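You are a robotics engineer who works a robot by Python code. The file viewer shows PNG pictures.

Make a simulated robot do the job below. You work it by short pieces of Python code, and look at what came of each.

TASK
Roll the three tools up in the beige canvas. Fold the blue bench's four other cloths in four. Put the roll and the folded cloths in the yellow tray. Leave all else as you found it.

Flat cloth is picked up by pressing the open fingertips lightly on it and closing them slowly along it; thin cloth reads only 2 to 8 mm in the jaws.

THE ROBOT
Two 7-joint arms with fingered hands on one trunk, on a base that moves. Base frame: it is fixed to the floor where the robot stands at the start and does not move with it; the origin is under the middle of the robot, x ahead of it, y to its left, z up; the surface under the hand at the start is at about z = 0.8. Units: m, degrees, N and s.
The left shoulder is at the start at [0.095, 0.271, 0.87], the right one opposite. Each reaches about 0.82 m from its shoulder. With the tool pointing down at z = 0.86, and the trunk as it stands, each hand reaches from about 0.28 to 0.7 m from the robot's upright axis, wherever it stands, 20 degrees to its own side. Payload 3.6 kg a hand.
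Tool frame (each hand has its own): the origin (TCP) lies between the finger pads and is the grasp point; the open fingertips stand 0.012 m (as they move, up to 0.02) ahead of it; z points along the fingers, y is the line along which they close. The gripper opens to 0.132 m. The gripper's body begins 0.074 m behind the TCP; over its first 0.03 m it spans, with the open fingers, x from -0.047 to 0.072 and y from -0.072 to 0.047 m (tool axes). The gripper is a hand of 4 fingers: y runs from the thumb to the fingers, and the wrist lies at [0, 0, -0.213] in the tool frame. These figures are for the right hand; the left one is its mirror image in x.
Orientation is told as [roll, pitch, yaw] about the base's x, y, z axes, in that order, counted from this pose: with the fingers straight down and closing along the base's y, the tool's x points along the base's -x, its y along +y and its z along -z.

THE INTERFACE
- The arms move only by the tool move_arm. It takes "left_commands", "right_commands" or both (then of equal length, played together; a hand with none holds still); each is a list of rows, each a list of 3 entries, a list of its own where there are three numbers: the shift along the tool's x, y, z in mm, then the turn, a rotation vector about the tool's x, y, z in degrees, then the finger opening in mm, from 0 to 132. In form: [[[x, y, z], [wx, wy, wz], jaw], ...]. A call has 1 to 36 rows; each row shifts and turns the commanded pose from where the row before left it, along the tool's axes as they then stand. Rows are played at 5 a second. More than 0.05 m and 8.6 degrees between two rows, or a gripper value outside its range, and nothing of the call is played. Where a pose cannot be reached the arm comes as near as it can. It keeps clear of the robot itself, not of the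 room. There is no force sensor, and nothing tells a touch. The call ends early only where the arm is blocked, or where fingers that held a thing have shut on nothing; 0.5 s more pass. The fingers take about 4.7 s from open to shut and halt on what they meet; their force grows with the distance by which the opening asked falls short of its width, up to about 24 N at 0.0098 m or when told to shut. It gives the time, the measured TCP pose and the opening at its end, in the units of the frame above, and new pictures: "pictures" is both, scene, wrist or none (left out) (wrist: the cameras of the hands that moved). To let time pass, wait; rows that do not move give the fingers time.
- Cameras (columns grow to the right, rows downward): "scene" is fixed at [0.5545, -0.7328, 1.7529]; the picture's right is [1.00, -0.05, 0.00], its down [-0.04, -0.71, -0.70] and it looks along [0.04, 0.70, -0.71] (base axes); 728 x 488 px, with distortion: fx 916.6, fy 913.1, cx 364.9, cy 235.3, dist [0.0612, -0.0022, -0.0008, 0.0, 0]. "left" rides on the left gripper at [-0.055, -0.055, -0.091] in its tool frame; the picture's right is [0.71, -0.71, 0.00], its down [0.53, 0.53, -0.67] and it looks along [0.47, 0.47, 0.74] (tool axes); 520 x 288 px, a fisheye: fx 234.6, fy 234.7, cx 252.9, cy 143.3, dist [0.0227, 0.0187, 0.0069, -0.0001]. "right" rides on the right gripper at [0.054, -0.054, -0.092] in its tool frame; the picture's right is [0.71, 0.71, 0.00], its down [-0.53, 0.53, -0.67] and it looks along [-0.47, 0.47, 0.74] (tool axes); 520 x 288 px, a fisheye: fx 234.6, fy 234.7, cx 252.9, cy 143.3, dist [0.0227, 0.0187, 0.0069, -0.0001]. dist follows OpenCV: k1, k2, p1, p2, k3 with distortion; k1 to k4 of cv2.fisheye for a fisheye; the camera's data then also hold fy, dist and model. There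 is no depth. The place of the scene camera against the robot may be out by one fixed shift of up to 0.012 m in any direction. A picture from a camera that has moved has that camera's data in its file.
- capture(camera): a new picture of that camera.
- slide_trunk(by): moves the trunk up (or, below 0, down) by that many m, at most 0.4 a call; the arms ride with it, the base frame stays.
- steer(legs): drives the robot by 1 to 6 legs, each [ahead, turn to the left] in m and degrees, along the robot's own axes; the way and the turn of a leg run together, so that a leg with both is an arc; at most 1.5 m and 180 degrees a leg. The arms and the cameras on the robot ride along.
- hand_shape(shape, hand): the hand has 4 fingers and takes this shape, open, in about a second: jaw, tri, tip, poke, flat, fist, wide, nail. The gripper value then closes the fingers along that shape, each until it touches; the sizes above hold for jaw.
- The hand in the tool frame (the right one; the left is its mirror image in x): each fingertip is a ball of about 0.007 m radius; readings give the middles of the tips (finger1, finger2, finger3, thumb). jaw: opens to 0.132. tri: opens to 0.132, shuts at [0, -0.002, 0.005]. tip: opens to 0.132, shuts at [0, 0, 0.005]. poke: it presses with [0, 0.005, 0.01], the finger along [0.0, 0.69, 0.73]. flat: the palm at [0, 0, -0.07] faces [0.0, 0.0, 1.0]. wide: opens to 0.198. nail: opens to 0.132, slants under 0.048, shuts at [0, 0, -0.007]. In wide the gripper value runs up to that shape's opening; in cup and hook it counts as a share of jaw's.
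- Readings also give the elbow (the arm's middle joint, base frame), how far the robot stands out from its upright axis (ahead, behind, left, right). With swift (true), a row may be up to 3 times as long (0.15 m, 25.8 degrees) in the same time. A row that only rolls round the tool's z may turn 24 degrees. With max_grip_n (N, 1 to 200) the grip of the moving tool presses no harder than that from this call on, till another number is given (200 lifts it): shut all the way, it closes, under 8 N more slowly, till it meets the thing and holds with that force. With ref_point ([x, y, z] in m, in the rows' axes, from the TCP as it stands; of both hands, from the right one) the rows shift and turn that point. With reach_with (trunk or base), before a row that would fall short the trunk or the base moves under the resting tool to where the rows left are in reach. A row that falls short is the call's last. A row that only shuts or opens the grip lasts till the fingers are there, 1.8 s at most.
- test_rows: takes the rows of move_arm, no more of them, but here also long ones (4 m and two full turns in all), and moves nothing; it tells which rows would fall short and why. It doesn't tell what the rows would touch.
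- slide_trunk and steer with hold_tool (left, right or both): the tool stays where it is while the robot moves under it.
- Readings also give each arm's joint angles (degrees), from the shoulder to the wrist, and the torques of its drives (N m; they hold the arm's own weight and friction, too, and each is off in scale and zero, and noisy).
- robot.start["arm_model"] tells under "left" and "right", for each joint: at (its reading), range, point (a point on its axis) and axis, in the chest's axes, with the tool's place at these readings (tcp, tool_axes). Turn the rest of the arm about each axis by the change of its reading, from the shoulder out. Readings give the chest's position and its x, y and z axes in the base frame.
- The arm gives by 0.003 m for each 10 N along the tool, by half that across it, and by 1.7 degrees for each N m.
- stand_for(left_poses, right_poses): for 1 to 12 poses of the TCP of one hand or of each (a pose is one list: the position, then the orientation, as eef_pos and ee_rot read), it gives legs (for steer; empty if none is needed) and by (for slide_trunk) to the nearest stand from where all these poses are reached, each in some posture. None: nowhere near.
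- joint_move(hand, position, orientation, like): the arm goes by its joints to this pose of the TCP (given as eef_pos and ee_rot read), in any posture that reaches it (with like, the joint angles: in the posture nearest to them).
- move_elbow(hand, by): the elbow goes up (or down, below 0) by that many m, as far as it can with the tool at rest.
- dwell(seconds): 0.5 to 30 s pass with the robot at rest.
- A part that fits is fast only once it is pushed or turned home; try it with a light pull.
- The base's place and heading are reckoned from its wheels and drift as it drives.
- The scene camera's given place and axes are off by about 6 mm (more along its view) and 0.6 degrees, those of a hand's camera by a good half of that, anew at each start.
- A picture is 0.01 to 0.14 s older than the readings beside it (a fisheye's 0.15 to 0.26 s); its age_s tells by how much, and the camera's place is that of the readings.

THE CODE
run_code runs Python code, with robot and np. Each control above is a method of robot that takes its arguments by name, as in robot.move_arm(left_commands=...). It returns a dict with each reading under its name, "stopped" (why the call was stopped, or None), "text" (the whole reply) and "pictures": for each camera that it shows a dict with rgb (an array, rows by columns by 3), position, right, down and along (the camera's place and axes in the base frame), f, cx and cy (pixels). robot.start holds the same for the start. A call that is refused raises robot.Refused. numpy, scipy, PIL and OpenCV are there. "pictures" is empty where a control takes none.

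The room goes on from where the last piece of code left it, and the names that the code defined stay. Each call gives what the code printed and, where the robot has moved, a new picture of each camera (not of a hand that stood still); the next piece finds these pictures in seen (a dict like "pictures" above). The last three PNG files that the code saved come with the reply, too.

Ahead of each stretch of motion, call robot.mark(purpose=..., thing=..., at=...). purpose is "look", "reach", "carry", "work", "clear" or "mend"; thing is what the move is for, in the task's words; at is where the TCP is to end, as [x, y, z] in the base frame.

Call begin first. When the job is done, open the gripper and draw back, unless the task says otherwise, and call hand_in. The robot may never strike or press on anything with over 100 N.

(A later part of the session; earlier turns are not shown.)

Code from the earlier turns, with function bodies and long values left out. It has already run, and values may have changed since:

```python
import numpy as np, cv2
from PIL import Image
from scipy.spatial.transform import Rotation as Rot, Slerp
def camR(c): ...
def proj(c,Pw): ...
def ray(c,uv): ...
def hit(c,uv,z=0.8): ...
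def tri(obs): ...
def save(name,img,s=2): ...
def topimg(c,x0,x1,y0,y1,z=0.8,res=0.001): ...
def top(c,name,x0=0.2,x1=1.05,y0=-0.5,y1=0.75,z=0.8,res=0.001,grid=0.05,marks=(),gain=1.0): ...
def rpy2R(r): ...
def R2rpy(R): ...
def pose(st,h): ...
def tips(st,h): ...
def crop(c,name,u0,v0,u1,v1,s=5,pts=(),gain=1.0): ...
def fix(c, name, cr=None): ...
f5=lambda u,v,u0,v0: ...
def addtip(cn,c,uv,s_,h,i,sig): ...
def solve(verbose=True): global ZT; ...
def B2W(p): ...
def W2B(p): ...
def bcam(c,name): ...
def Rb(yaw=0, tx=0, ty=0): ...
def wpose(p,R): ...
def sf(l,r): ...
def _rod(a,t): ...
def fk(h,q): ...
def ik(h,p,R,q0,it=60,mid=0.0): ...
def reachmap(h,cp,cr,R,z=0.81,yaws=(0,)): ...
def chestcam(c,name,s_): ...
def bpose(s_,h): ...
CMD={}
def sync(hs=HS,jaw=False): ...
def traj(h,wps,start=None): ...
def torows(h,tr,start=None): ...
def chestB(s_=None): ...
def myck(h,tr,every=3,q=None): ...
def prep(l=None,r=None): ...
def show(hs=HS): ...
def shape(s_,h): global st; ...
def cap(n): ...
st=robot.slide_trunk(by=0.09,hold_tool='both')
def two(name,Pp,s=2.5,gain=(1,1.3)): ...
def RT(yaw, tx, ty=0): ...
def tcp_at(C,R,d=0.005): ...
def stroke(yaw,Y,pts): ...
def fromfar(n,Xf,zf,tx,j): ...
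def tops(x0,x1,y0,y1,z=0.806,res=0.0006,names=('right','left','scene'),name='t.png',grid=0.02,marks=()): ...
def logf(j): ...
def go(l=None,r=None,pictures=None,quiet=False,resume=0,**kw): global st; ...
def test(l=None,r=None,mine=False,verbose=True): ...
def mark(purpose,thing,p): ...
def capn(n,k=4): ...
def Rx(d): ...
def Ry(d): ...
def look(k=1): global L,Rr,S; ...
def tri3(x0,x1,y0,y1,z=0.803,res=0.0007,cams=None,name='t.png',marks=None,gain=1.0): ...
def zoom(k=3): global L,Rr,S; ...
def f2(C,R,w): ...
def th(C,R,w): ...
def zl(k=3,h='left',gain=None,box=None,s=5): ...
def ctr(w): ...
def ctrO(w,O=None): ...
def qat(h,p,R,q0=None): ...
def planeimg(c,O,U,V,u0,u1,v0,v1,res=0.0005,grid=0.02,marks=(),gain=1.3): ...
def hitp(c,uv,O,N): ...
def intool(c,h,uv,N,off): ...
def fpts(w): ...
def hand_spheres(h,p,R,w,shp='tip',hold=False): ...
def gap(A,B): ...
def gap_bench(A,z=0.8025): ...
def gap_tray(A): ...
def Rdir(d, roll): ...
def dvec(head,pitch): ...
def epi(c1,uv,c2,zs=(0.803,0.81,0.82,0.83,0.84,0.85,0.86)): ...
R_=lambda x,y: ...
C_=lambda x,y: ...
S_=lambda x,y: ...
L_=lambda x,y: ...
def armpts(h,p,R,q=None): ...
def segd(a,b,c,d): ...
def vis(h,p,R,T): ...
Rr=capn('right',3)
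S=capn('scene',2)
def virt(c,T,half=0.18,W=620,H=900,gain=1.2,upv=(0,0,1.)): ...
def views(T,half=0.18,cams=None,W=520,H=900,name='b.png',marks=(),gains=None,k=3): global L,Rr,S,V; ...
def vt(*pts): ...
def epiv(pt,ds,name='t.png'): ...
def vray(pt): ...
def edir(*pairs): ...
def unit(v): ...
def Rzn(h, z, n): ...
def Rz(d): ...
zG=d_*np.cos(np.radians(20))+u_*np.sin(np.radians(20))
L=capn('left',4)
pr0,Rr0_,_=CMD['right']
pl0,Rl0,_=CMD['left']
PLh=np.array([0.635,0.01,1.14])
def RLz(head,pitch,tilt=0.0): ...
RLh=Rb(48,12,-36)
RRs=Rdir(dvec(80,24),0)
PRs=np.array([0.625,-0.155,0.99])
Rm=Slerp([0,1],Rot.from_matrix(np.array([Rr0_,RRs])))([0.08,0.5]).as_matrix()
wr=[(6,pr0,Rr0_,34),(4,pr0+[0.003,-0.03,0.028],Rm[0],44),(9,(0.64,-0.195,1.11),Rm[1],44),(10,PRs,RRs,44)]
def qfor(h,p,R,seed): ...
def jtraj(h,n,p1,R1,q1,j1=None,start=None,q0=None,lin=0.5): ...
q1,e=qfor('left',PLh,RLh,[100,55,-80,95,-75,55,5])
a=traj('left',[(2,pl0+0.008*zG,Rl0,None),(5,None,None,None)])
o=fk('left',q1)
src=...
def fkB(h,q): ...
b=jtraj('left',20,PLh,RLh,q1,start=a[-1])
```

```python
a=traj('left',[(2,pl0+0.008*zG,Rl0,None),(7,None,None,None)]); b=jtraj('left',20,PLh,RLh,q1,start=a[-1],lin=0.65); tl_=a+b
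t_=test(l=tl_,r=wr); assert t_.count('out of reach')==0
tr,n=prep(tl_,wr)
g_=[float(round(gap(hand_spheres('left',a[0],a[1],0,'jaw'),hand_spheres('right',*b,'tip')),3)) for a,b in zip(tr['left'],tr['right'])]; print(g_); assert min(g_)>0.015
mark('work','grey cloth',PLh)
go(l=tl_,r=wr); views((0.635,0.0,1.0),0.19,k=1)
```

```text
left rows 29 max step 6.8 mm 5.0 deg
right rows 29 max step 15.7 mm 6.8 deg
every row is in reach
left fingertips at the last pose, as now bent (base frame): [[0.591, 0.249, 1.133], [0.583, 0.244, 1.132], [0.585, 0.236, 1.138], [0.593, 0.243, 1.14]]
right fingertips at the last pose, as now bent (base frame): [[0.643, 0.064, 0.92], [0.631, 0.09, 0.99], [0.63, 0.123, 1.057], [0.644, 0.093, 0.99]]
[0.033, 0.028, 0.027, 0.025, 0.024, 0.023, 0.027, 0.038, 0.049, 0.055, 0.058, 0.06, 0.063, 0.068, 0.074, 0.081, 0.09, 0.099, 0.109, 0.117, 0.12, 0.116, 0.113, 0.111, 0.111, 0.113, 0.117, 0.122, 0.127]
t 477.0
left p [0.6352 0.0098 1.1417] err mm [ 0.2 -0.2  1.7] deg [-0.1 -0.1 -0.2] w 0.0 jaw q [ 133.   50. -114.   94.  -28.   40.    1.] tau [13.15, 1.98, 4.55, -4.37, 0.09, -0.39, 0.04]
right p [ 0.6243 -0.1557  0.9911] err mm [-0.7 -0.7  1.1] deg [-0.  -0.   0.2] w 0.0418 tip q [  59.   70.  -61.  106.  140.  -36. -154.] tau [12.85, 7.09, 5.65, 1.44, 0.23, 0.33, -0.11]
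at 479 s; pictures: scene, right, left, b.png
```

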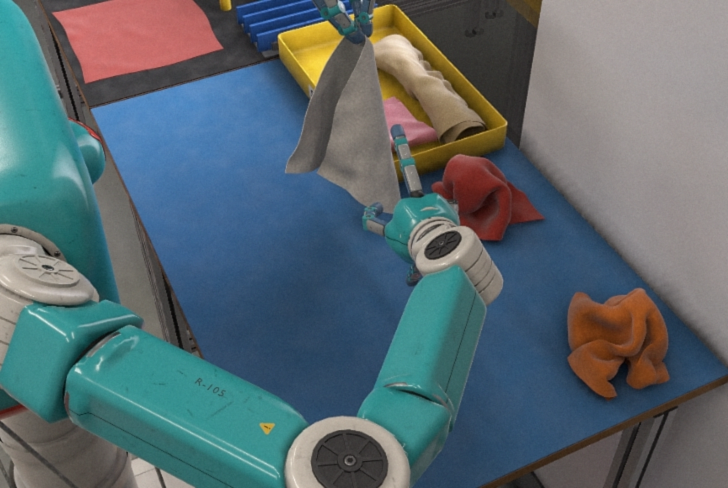

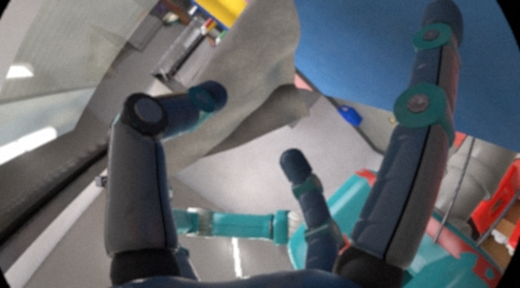

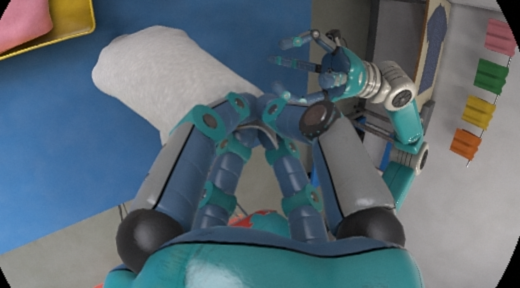

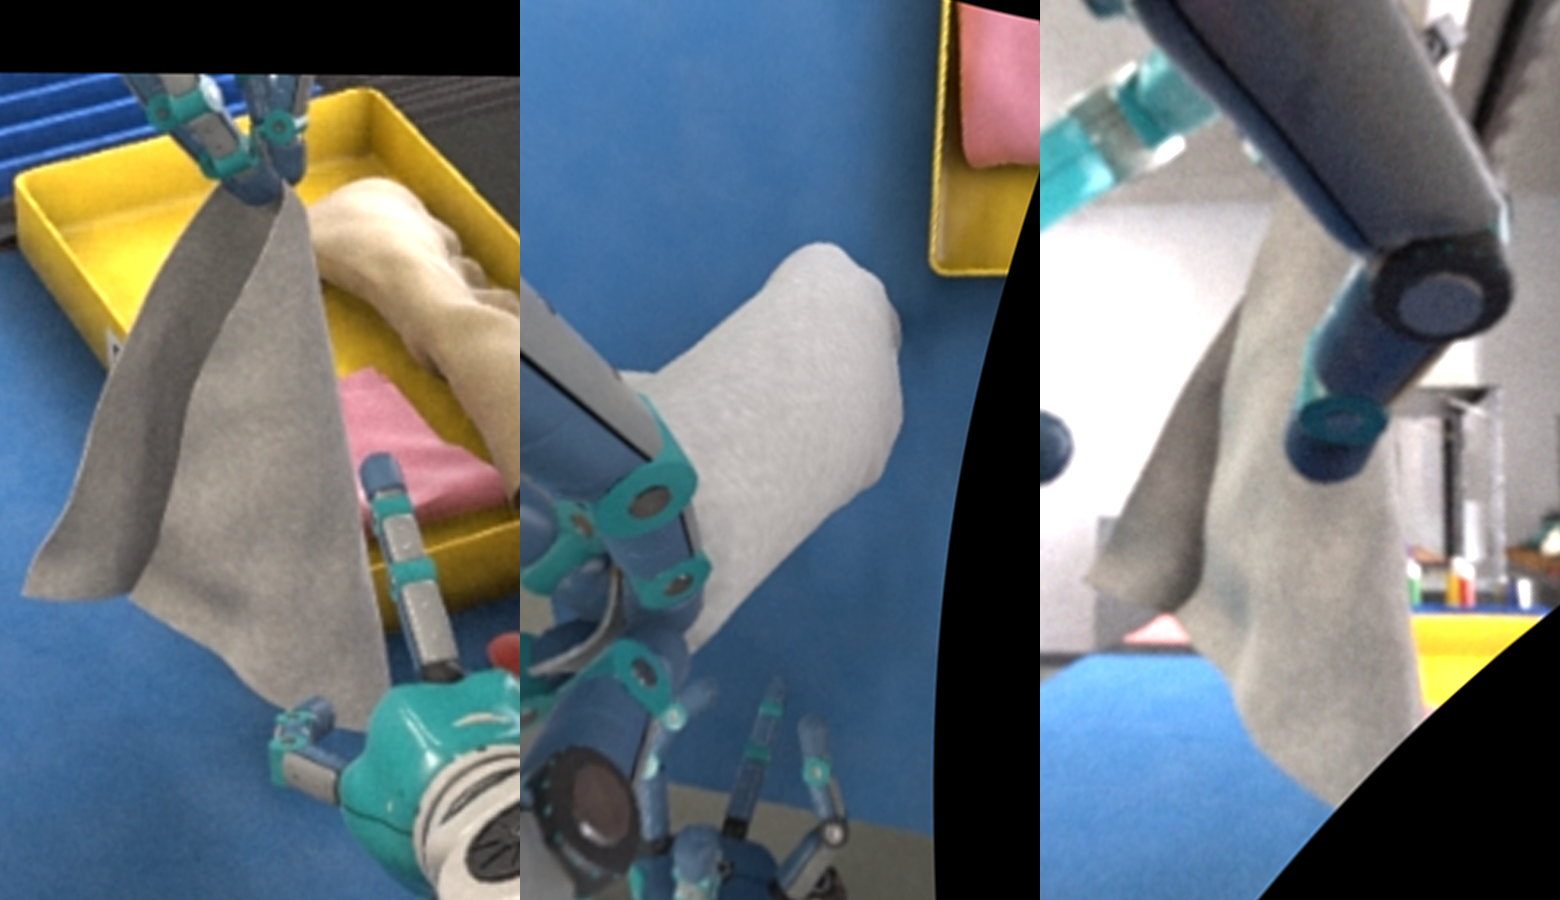

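```python
views((0.635,0.0,1.0),0.19,k=2)
```

```text
at 479 s; pictures: b.png
```

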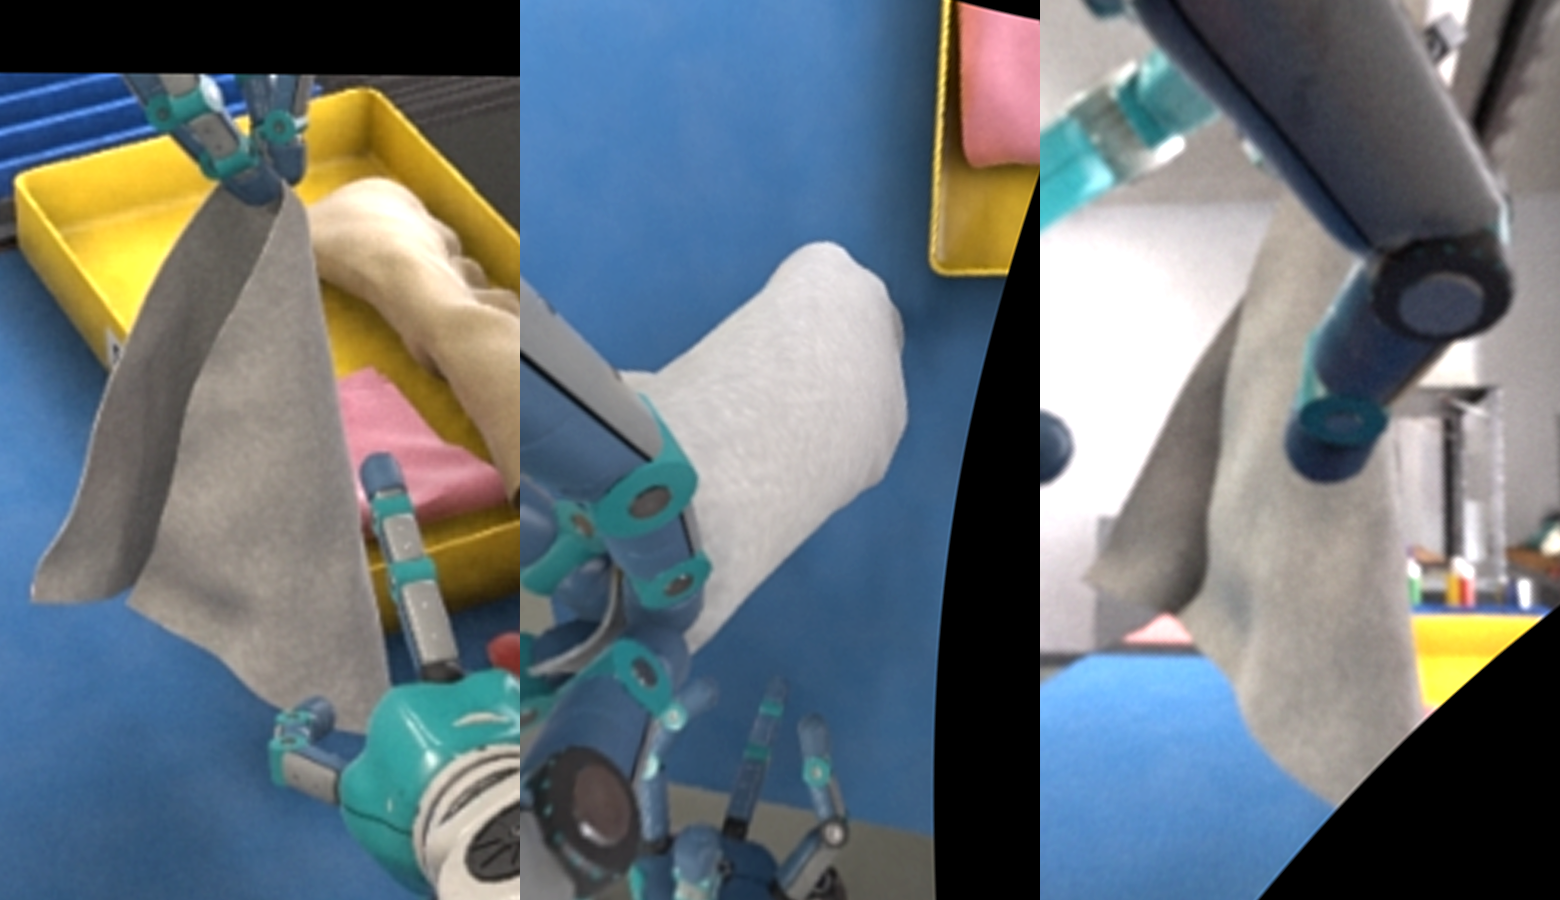

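```python
print('near',vt((127,602),(1178,612))); print('far',vt((33,600),(1087,578)))
B1=vt((127,602),(1178,612))[0]; B2=vt((33,600),(1087,578))[0]
print(np.linalg.norm(B1-PLh),np.linalg.norm(B2-PLh))
views((B1+B2)/2+[0.02,0,0.02],0.08,H=700,cams=(S,L,Rr),gains=(1.2,1.2,1.2),marks=[B1,B2]+list(W2B(tips(st,'right'))))
```

```text
near (array([0.5783, 0.012 , 0.9284]), array([0.0021, 0.0021]))
far (array([0.5358, 0.014 , 0.9427]), array([0.0017, 0.0017]))
0.2190740742306126 0.2208708446128641
at 479 s; pictures: b.png
```

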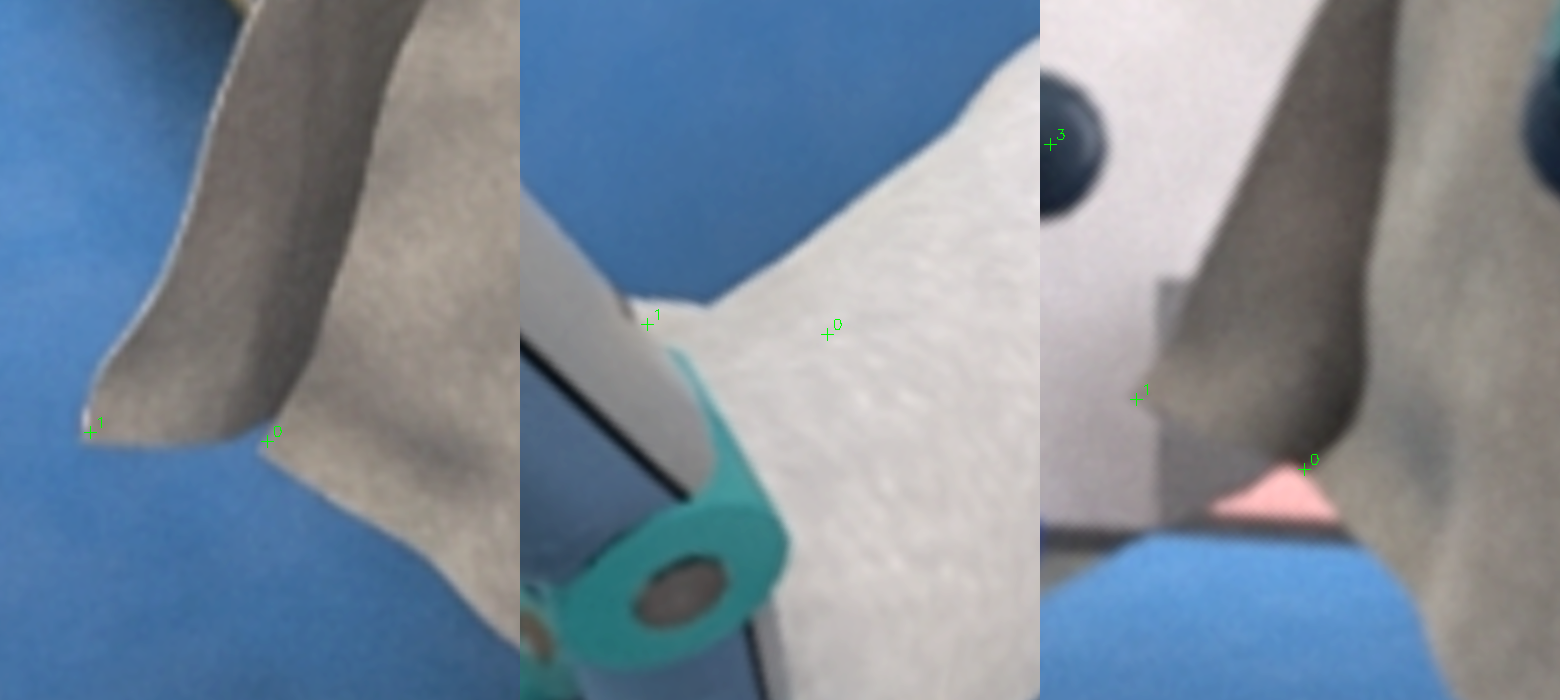

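```python
aS,aR=(261,451),(1300,466)
print(vt(aS,aR))
BA,s1=edir((aS,(312,355)),(aR,(1362,410))); BC,s2=edir((aS,(420,552)),(aR,(1410,595))); print(BA,BC,np.degrees(np.arccos(BA@BC)),np.cross(BA,BC))
print('edge up',vt((312,355),(1362,410)),vt((345,245),(1366,270)),vt((385,100),(1390,100)))
print('edge low',vt((420,552),(1410,595)),vt((515,645),(1445,695)))
print('far corner',vt((82,440),(1136,398)),'far bottom',vt((200,446),(1230,445)),vt((270,420),(1300,462)))
for z in (0.90,0.93): print(z,[np.round(hit(V[1],(u-520,v),z),3) for u,v in ((630,297),(710,305),(850,210),(960,125))])
```

```text
(array([0.5769, 0.0103, 0.9285]), array([0.0011, 0.0011]))
[0.654 0.4   0.642] [ 0.707 -0.456 -0.541] 93.86144948500215 [ 0.0764  0.8077 -0.581 ]
edge up (array([0.5914, 0.0199, 0.9425]), array([0.0018, 0.0018])) (array([0.5954, 0.0144, 0.9762]), array([0.004, 0.004])) (array([0.6026, 0.0138, 1.0146]), array([0.0059, 0.0059]))
edge low (array([ 0.6075, -0.0133,  0.9071]), array([0.0011, 0.0011])) (array([ 0.6199, -0.0407,  0.8969]), array([0.0008, 0.0008]))
far corner (array([0.5347, 0.0141, 0.9421]), array([0.0013, 0.0013])) far bottom (array([0.5611, 0.0102, 0.9335]), array([0.0002, 0.0002])) (array([0.5786, 0.0137, 0.9311]), array([0.0022, 0.0022]))
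0.9 [array([0.508, 0.012, 0.9  ]), array([0.533, 0.012, 0.9  ]), array([0.574, 0.04 , 0.9  ]), array([0.603, 0.062, 0.9  ])]
0.93 [array([0.524, 0.018, 0.93 ]), array([0.547, 0.017, 0.93 ]), array([0.585, 0.043, 0.93 ]), array([0.611, 0.063, 0.93 ])]
at 479 s; pictures: none, as the robot has not moved
```

```python
B1=np.array([0.5769,0.0103,0.9285]); ROT=38
PL2=np.array([0.645,0.0,1.175]); RL2=Rz(ROT)@RLh
T_=lambda p:PL2+Rz(ROT)@(np.array(p)-PLh)
B1p=T_(B1); dB=Rz(ROT)@unit(BA+BC); print(B1p,dB,T_(B2))
zR=dvec(74,7); RRg=Rdir(zR,0); PRg=B1p+0.021*dB-0.003*zR
wl=[(10,PL2,RL2,None)]; wr=[(10,PRg-0.075*zR,RRg,36)]
t_=test(l=wl,r=wr+[(5,PRg,RRg,32)],mine=True)
```

```text
[ 0.599  -0.0355  0.9635] [0.8104 0.5811 0.0739] [ 0.5644 -0.0579  0.9777]
left rows 15 max step 4.8 mm 4.3 deg
l 0 [0.636 0.009 1.142] [ 133.   50. -112.   95.  -33.   39.    8.] elbow [0.41 0.35 1.37] 
l 3 [0.639 0.006 1.153] [ 134.   50. -110.   98.  -48.   38.   32.] elbow [0.4  0.35 1.37] 
l 6 [0.643 0.002 1.166] [ 135.   48. -106.   99.  -63.   42.   58.] elbow [0.4  0.34 1.38] 
l 9 [0.645 0.    1.175] [132.  47. -99.  98. -74.  51.  75.] elbow [0.41 0.33 1.37] 
l 12 [0.645 0.    1.175] [127.  47. -92.  98. -79.  56.  77.] elbow [0.42 0.34 1.35] 
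l 14 [0.645 0.    1.175] [125.  47. -88.  98. -81.  59.  77.] elbow [0.43 0.34 1.34] 
right rows 15 max step 18.8 mm 2.1 deg
r 0 [ 0.623 -0.152  0.989] [  52.   67.  -51.  107.  131.  -38. -149.] elbow [ 0.37 -0.54  1.08] 
r 3 [ 0.612 -0.139  0.985] [  37.   57.  -33.  110.  116.  -42. -140.] elbow [ 0.35 -0.53  1.  ] 
r 6 [ 0.6   -0.121  0.98 ] [  28.   47.  -24.  113.  106.  -43. -137.] elbow [ 0.33 -0.5   0.94] 
r 9 [ 0.595 -0.098  0.975] [  24.   39.  -22.  114.   98.  -43. -136.] elbow [ 0.32 -0.47  0.91] 
r 12 [ 0.607 -0.051  0.968] [  28.   32.  -26.  110.   90.  -42. -132.] elbow [ 0.34 -0.43  0.9 ] 
r 14 [ 0.615 -0.026  0.965] [  30.   29.  -28.  107.   87.  -41. -131.] elbow [ 0.35 -0.41  0.9 ] 
every row is in reach
left fingertips at the last pose, as now bent (base frame): [[0.601, 0.246, 1.168], [0.598, 0.238, 1.167], [0.604, 0.234, 1.172], [0.607, 0.243, 1.175]]
right fingertips at the last pose, as now bent (base frame): [[0.583, 0.185, 0.872], [0.551, 0.209, 0.965], [0.58, 0.209, 1.062], [0.607, 0.215, 0.965]]
at 479 s; pictures: scene
```

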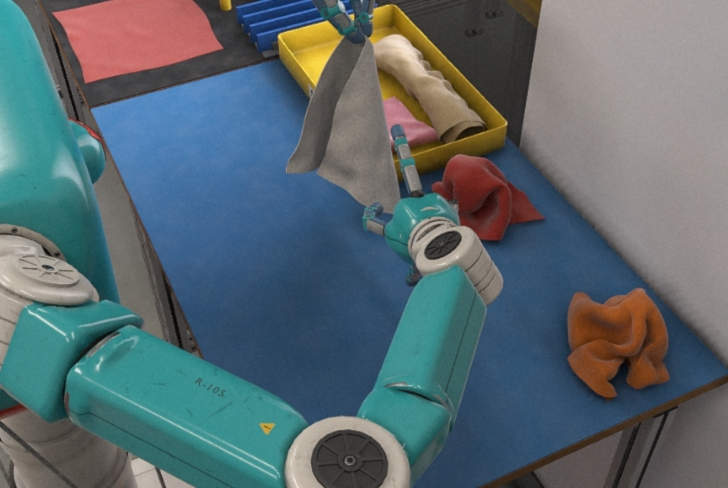

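```python
mark('reach','grey cloth',PRg)
go(l=wl,r=wr); print(W2B(st['right_elbow'])); views(B1p,0.08,H=700,k=1,marks=[B1p])
```

```text
t 481.4
left p [ 0.6451 -0.0001  1.177 ] err mm [ 0.1 -0.1  2. ] deg [ 0.1  0.  -0.2] w 0.0 jaw q [ 156.   36. -133.   97.  -33.   29.   50.] tau [10.17, 4.34, 1.97, -5.88, -0.09, -0.3, 0.03]
right p [ 0.5944 -0.0981  0.9753] err mm [-0.3 -0.4  0.7] deg [-0.1 -0.3  0.1] w 0.0352 tip q [  37.   58.  -46.  115.  127.  -21. -153.] tau [11.19, 6.94, 5.09, 3.17, 0.07, 0.28, -0.07]
[ 0.352  -0.5252  1.0019]
at 483 s; pictures: scene, right, left, b.png
```

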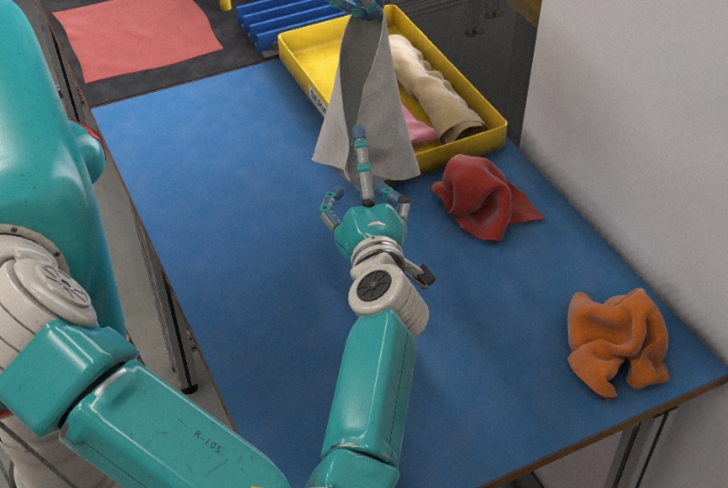

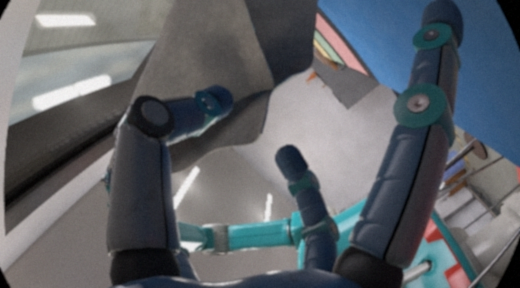

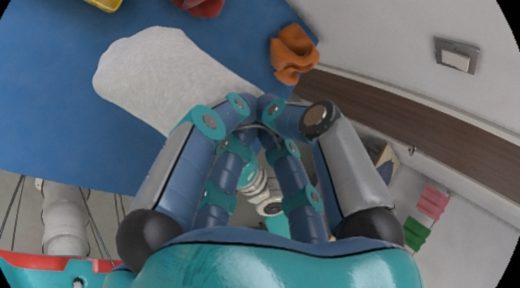

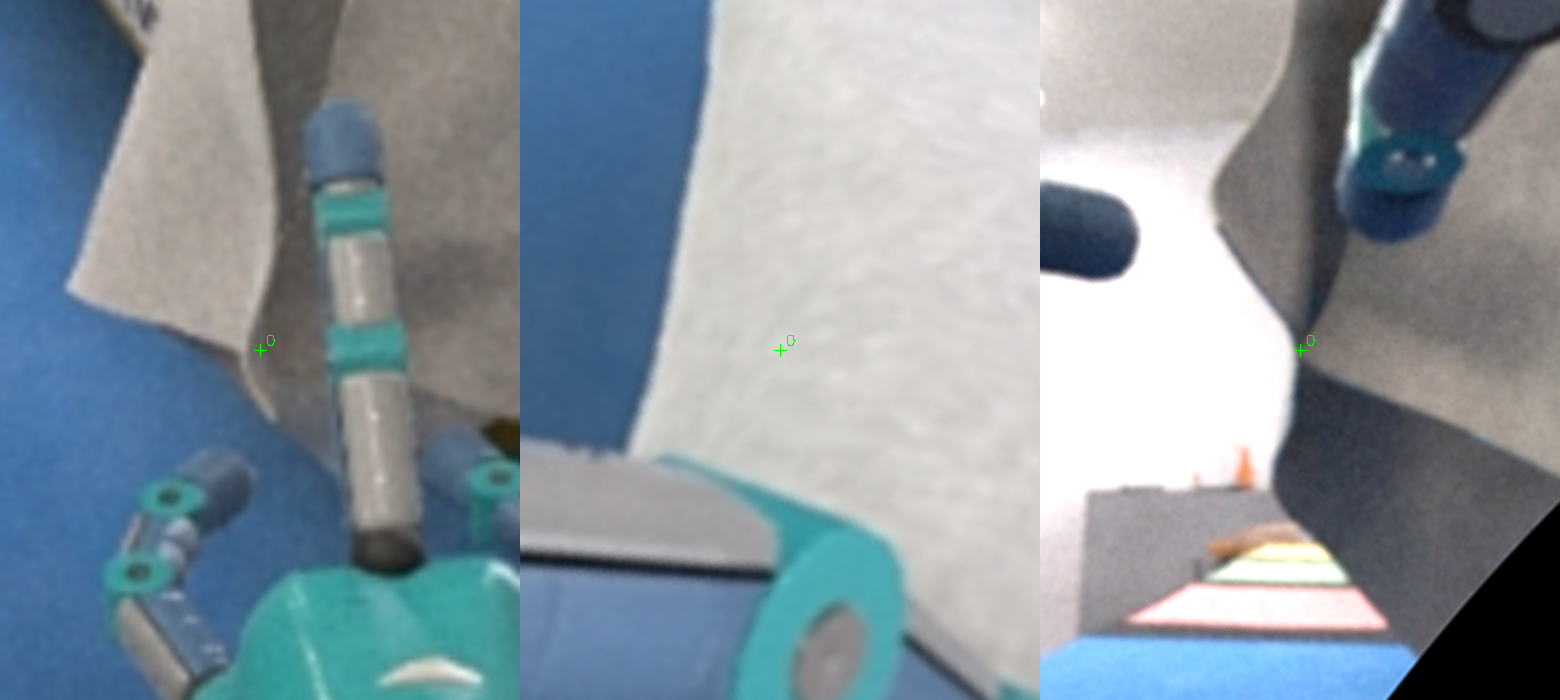

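```python
views(B1p,0.08,H=700,k=2,marks=[B1p]+list(W2B(tips(st,'right'))))
```

```text
at 483 s; pictures: b.png
```

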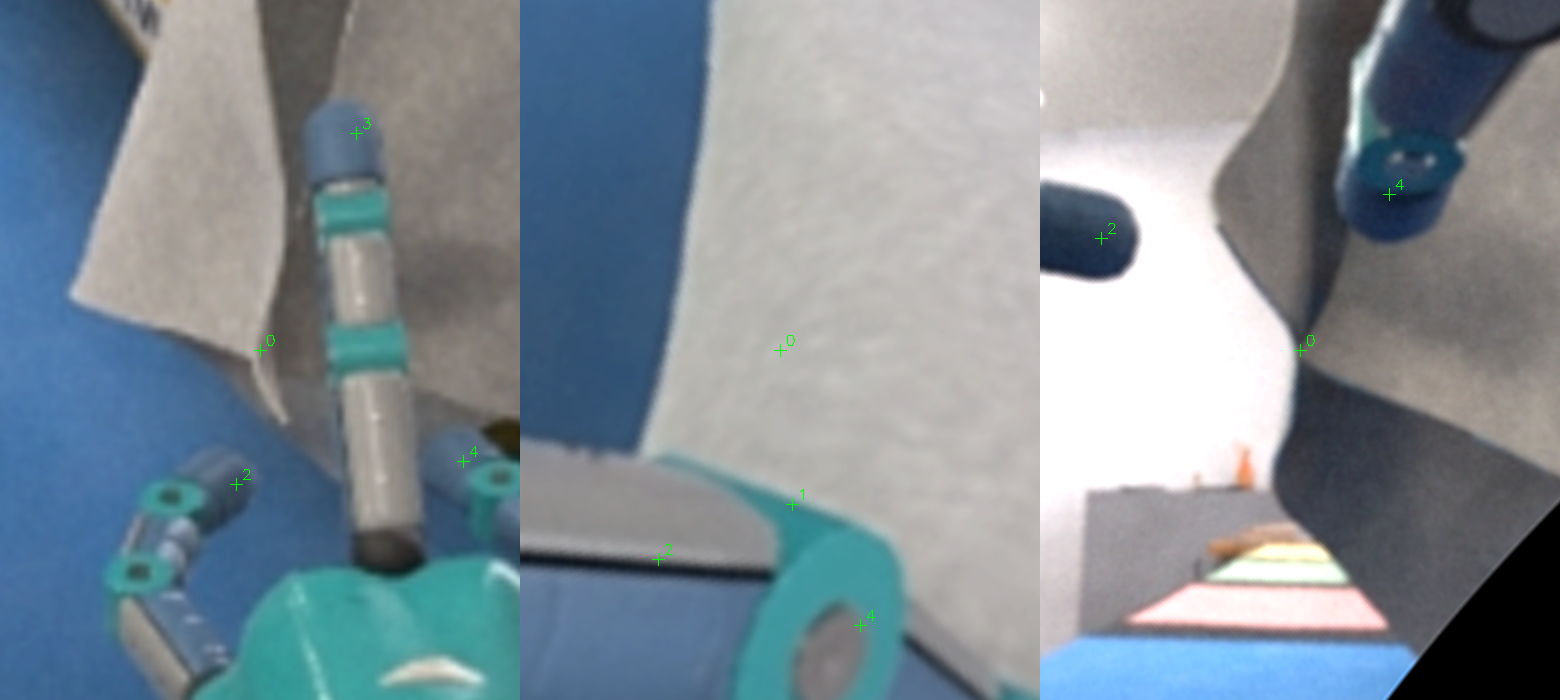

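```python
print('B2',vt((290,425),(1217,228)))
print('B2?',vt((72,295),(1217,228)), vt((72,295),(1272,480)))
epiv((1302,360),np.arange(0.11,0.24,0.01))
pr,Rr_=bpose(st,'right'); print(pr)
```

```text
B2 (array([ 0.5888, -0.0772,  0.9785]), array([0.0005, 0.0005]))
B2? (array([ 0.5667, -0.0262,  0.9922]), array([0.011, 0.011])) (array([0.5804, 0.0334, 0.9338]), array([0.0012, 0.0012]))
0 [ 0.607 -0.096  0.951]
1 [ 0.606 -0.086  0.953]
2 [ 0.605 -0.076  0.955]
3 [ 0.603 -0.066  0.956]
4 [ 0.602 -0.057  0.958]
5 [ 0.601 -0.047  0.959]
6 [ 0.6   -0.037  0.961]
7 [ 0.598 -0.027  0.963]
8 [ 0.597 -0.017  0.964]
9 [ 0.596 -0.008  0.966]
10 [0.595 0.002 0.967]
11 [0.594 0.012 0.969]
12 [0.592 0.022 0.971]
[ 0.5944 -0.0981  0.9753]
at 483 s; pictures: t.png
```

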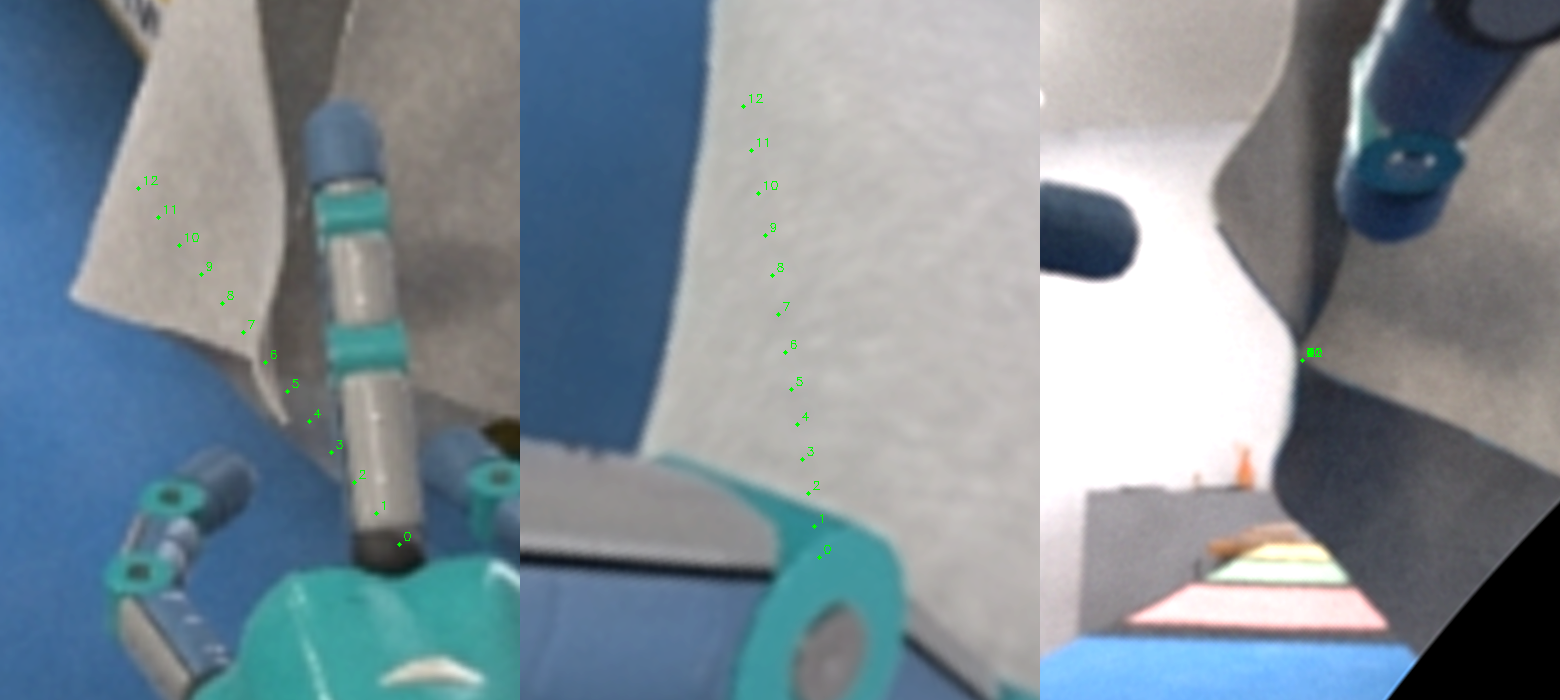

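```python
def chain(h,poses,q=None,n=8,mid=0.02):
    cp,cr=chestB(); q=np.array(st[h+'_joint angles']) if q is None else q; p0,R0,_=CMD[h]
    for p,R in poses:
        sl=Slerp([0,1],Rot.from_matrix(np.array([R0,R])))
        for t in np.linspace(0,1,n+1)[1:]:
            q,e,ps=ik(h,cr.T@(p0*(1-t)+np.array(p)*t-cp),cr.T@sl(t).as_matrix(),q,mid=mid)
        print(np.round(p,3),np.round(q),round(float(e),3),np.round(cp+cr@ps[3],2)); p0,R0=np.array(p),R
    return q
for yaw in (180,200,225):
    print('yaw',yaw)
    chain('left',[((0.62,0.06,1.12),Rb(130,15,-10)),((0.55,0.11,1.05),Rb(yaw,0,-15)),((0.66,0.11,0.93),Rb(yaw,0,-15)),((0.55,0.11,0.835),Rb(yaw,35,-15))],q=np.array([120,50,-90,98,-80,58,77.]))
```

```text
yaw 180
[0.62 0.06 1.12] [121.  49. -90.  96. -68.  71. 110.] 0.0 [0.44 0.36 1.33]
[0.55 0.11 1.05] [118.  60. -98. 111. -56.  63. 155.] 0.0 [0.42 0.42 1.31]
[0.66 0.11 0.93] [ 102.   46. -103.   86.  -60.   57.  139.] 0.0 [0.48 0.37 1.23]
[0.55  0.11  0.835] [  37.   41.  -55.  132. -157.   85.  169.] 0.0 [0.37 0.44 0.94]
yaw 200
[0.62 0.06 1.12] [121.  49. -90.  96. -68.  71. 110.] 0.0 [0.44 0.36 1.33]
[0.55 0.11 1.05] [ 123.   59. -105.  111.  -52.   59.  171.] 0.0 [0.41 0.41 1.33]
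[0.66 0.11 0.93] [ 109.   44. -113.   86.  -50.   52.  154.] 0.0 [0.47 0.35 1.26]
[0.55  0.11  0.835] [ 125.   29. -147.  112.  -59.   -1.  172.] 0.146 [0.46 0.26 1.31]
yaw 225
[0.62 0.06 1.12] [121.  49. -90.  96. -68.  71. 110.] 0.0 [0.44 0.36 1.33]
[0.55 0.11 1.05] [ 146.   47. -137.  111.  -21.   44.  171.] 0.0 [0.37 0.33 1.41]
[0.66 0.11 0.93] [ 123.   34. -138.   85.  -18.   41.  158.] 0.0 [0.46 0.29 1.31]
[0.55  0.11  0.835] [ 119.   23. -144.  131.    9.  -50.  133.] 0.0 [0.48 0.24 1.28]
at 483 s; pictures: none, as the robot has not moved
```

```python
S=capn('scene',8); Rr=capn('right',6)
T=np.array([0.60,-0.045,0.97])
V=[virt(S,T,0.06,760,900,2.0),virt(Rr,T,0.06,760,900,1.9)]
Image.fromarray(np.hstack([v['rgb'] for v in V])).save('b.png')
```

```text
at 483 s; pictures: b.png
```

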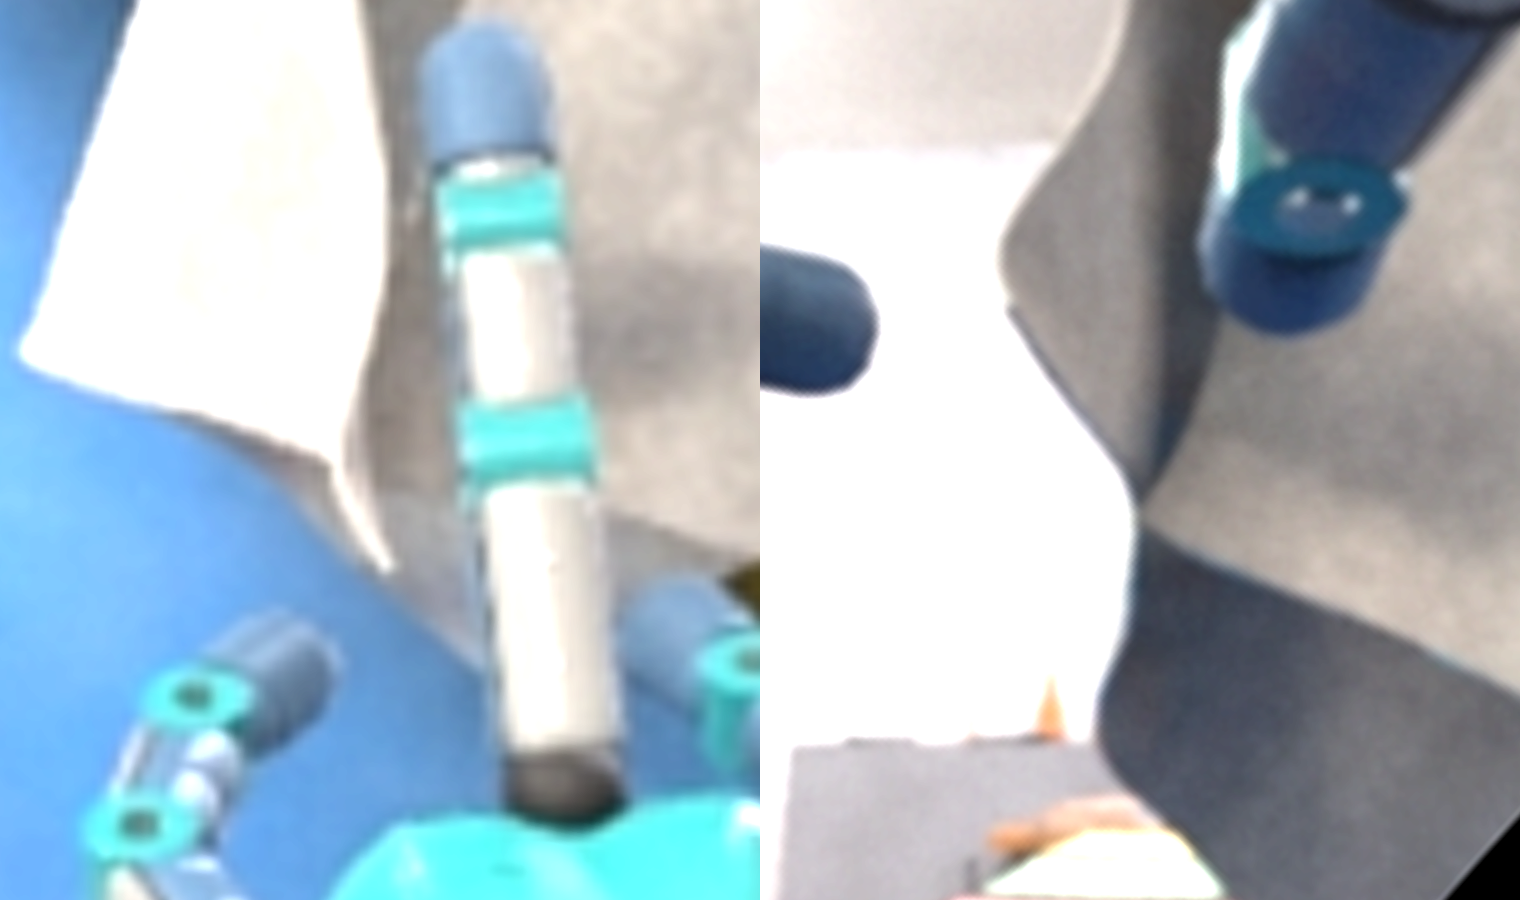

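```python
print('D',vt((392,570),(1010,308)))
print('DC',vt((335,462),(1120,470)),vt((240,432),(1132,620)),vt((20,350),(1100,715)))
for a in ((345,440),(365,360),(385,280),(385,180)):
    best=min([(vt(a,b)[1][0],b) for b in ((1000,265),(1010,215),(1035,178),(1065,140),(1095,100),(1115,50),(1122,10))]); print(a,best,vt(a,best[1])[0])
```

```text
D (array([ 0.5887, -0.0766,  0.979 ]), array([0.0009, 0.0009]))
DC (array([ 0.5958, -0.0417,  0.9676]), array([0.0011, 0.0011])) (array([ 0.5939, -0.0122,  0.95  ]), array([0.0007, 0.0007])) (array([0.5804, 0.0336, 0.9352]), array([0.0021, 0.0021]))
(345, 440) (np.float64(0.0008), (1010, 215)) [ 0.5862 -0.067   0.9944]
(365, 360) (np.float64(0.0008), (1035, 178)) [ 0.5896 -0.0624  1.002 ]
(385, 280) (np.float64(0.001), (1095, 100)) [ 0.5951 -0.0599  1.013 ]
(385, 180) (np.float64(0.0004), (1115, 50)) [ 0.5973 -0.0537  1.0239]
at 483 s; pictures: none, as the robot has not moved
```

```python
D=np.array([0.5887,-0.0766,0.979]); dD=unit([0.08,0.93,0.35]); zR=dvec(79,3); RRg=Rdir(zR,0); G=D+0.022*dD; PRg=G-0.004*zR-[0,0,0.0007]
wr=[(3,PRg-0.018*zR,RRg,32),(3,PRg,RRg,28)]
t_=test(r=wr); assert 'every row is in reach' in t_
mark('reach','grey cloth',PRg)
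go(r=wr,max_grip_n=15); views(G,0.05,H=640,k=2,marks=[G])
```

```text
right rows 6 max step 10.1 mm 2.5 deg
every row is in reach
right fingertips at the last pose, as now bent (base frame): [[0.572, 0.151, 0.891], [0.544, 0.165, 0.986], [0.57, 0.161, 1.083], [0.592, 0.176, 0.986]]
t 484.4
right p [ 0.5889 -0.0604  0.9864] err mm [-0.8 -0.4  0.2] deg [-0.1  0.  -0.4] w 0.0264 tip q [  37.   49.  -43.  112.  124.  -25. -153.] tau [11.74, 5.55, 5.27, 3.52, 0.15, 0.37, -0.13]
at 484 s; pictures: scene, right, b.png
```

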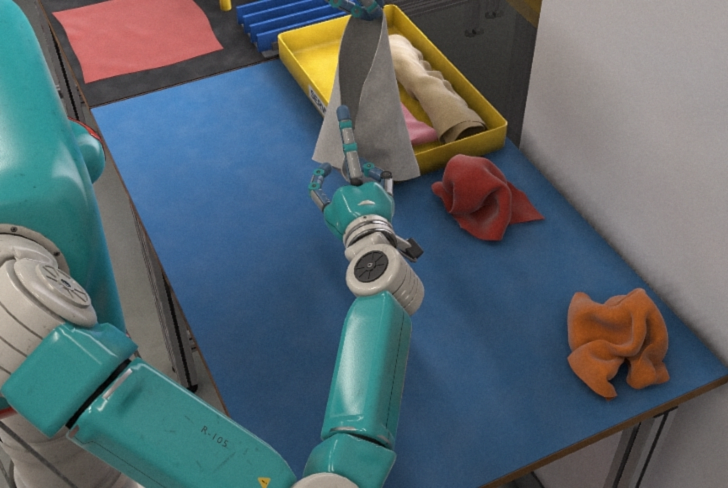

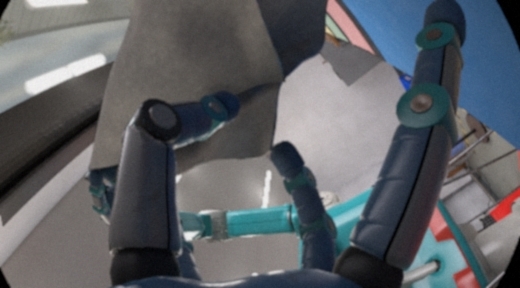

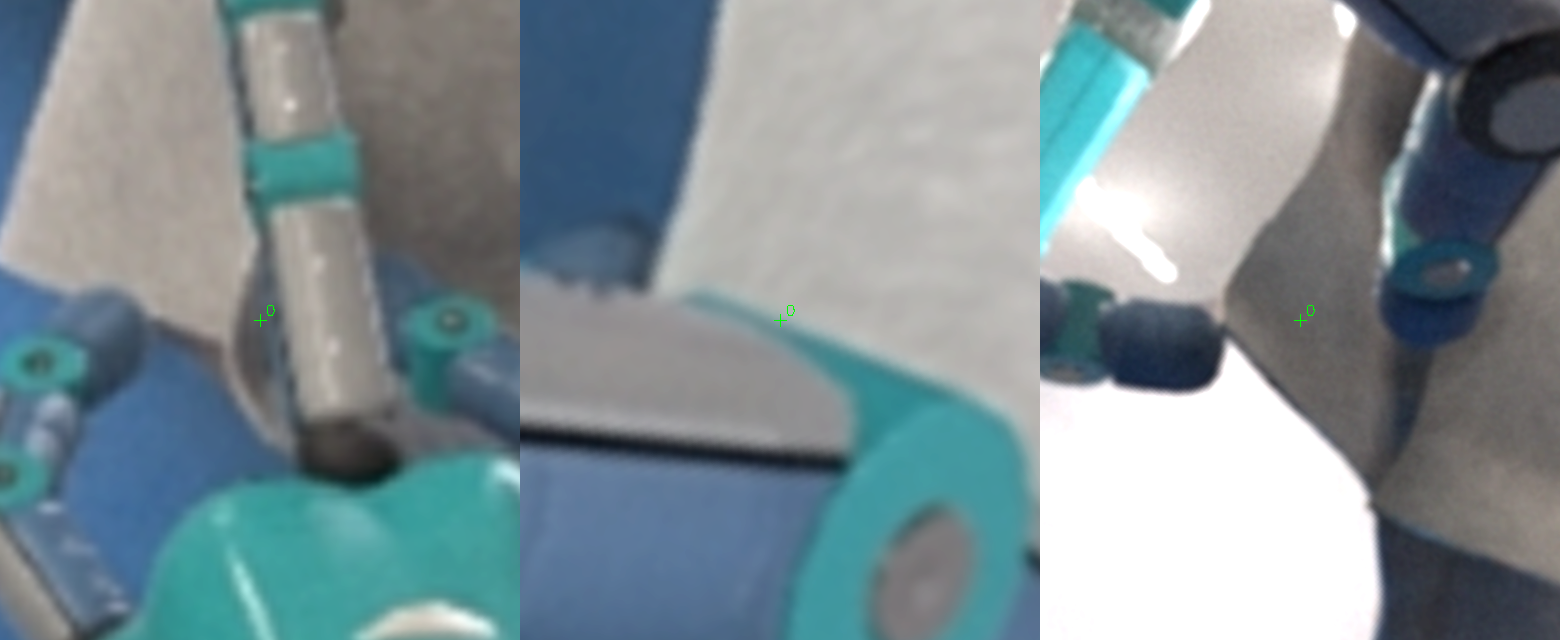

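```python
go(r=[(1,None,None,0)],max_grip_n=24); print(st['right_fingertips']); views(G,0.05,H=640,k=2)
```

```text
t 485.9
right p [ 0.5889 -0.0606  0.9866] err mm [-0.8 -0.6  0.4] deg [-0.1 -0.  -0.4] w 0.0 tip q [  37.   49.  -43.  112.  124.  -25. -153.] tau [11.25, 5.64, 5.41, 3.16, 0.19, 0.29, -0.15]
[[0.0972, 0.0002, -0.0098], [-0.0006, 0.0078, 0.0104], [-0.092, 0.0003, -0.0062], [0.0001, -0.0057, 0.0083]]
at 487 s; pictures: scene, right, b.png
```

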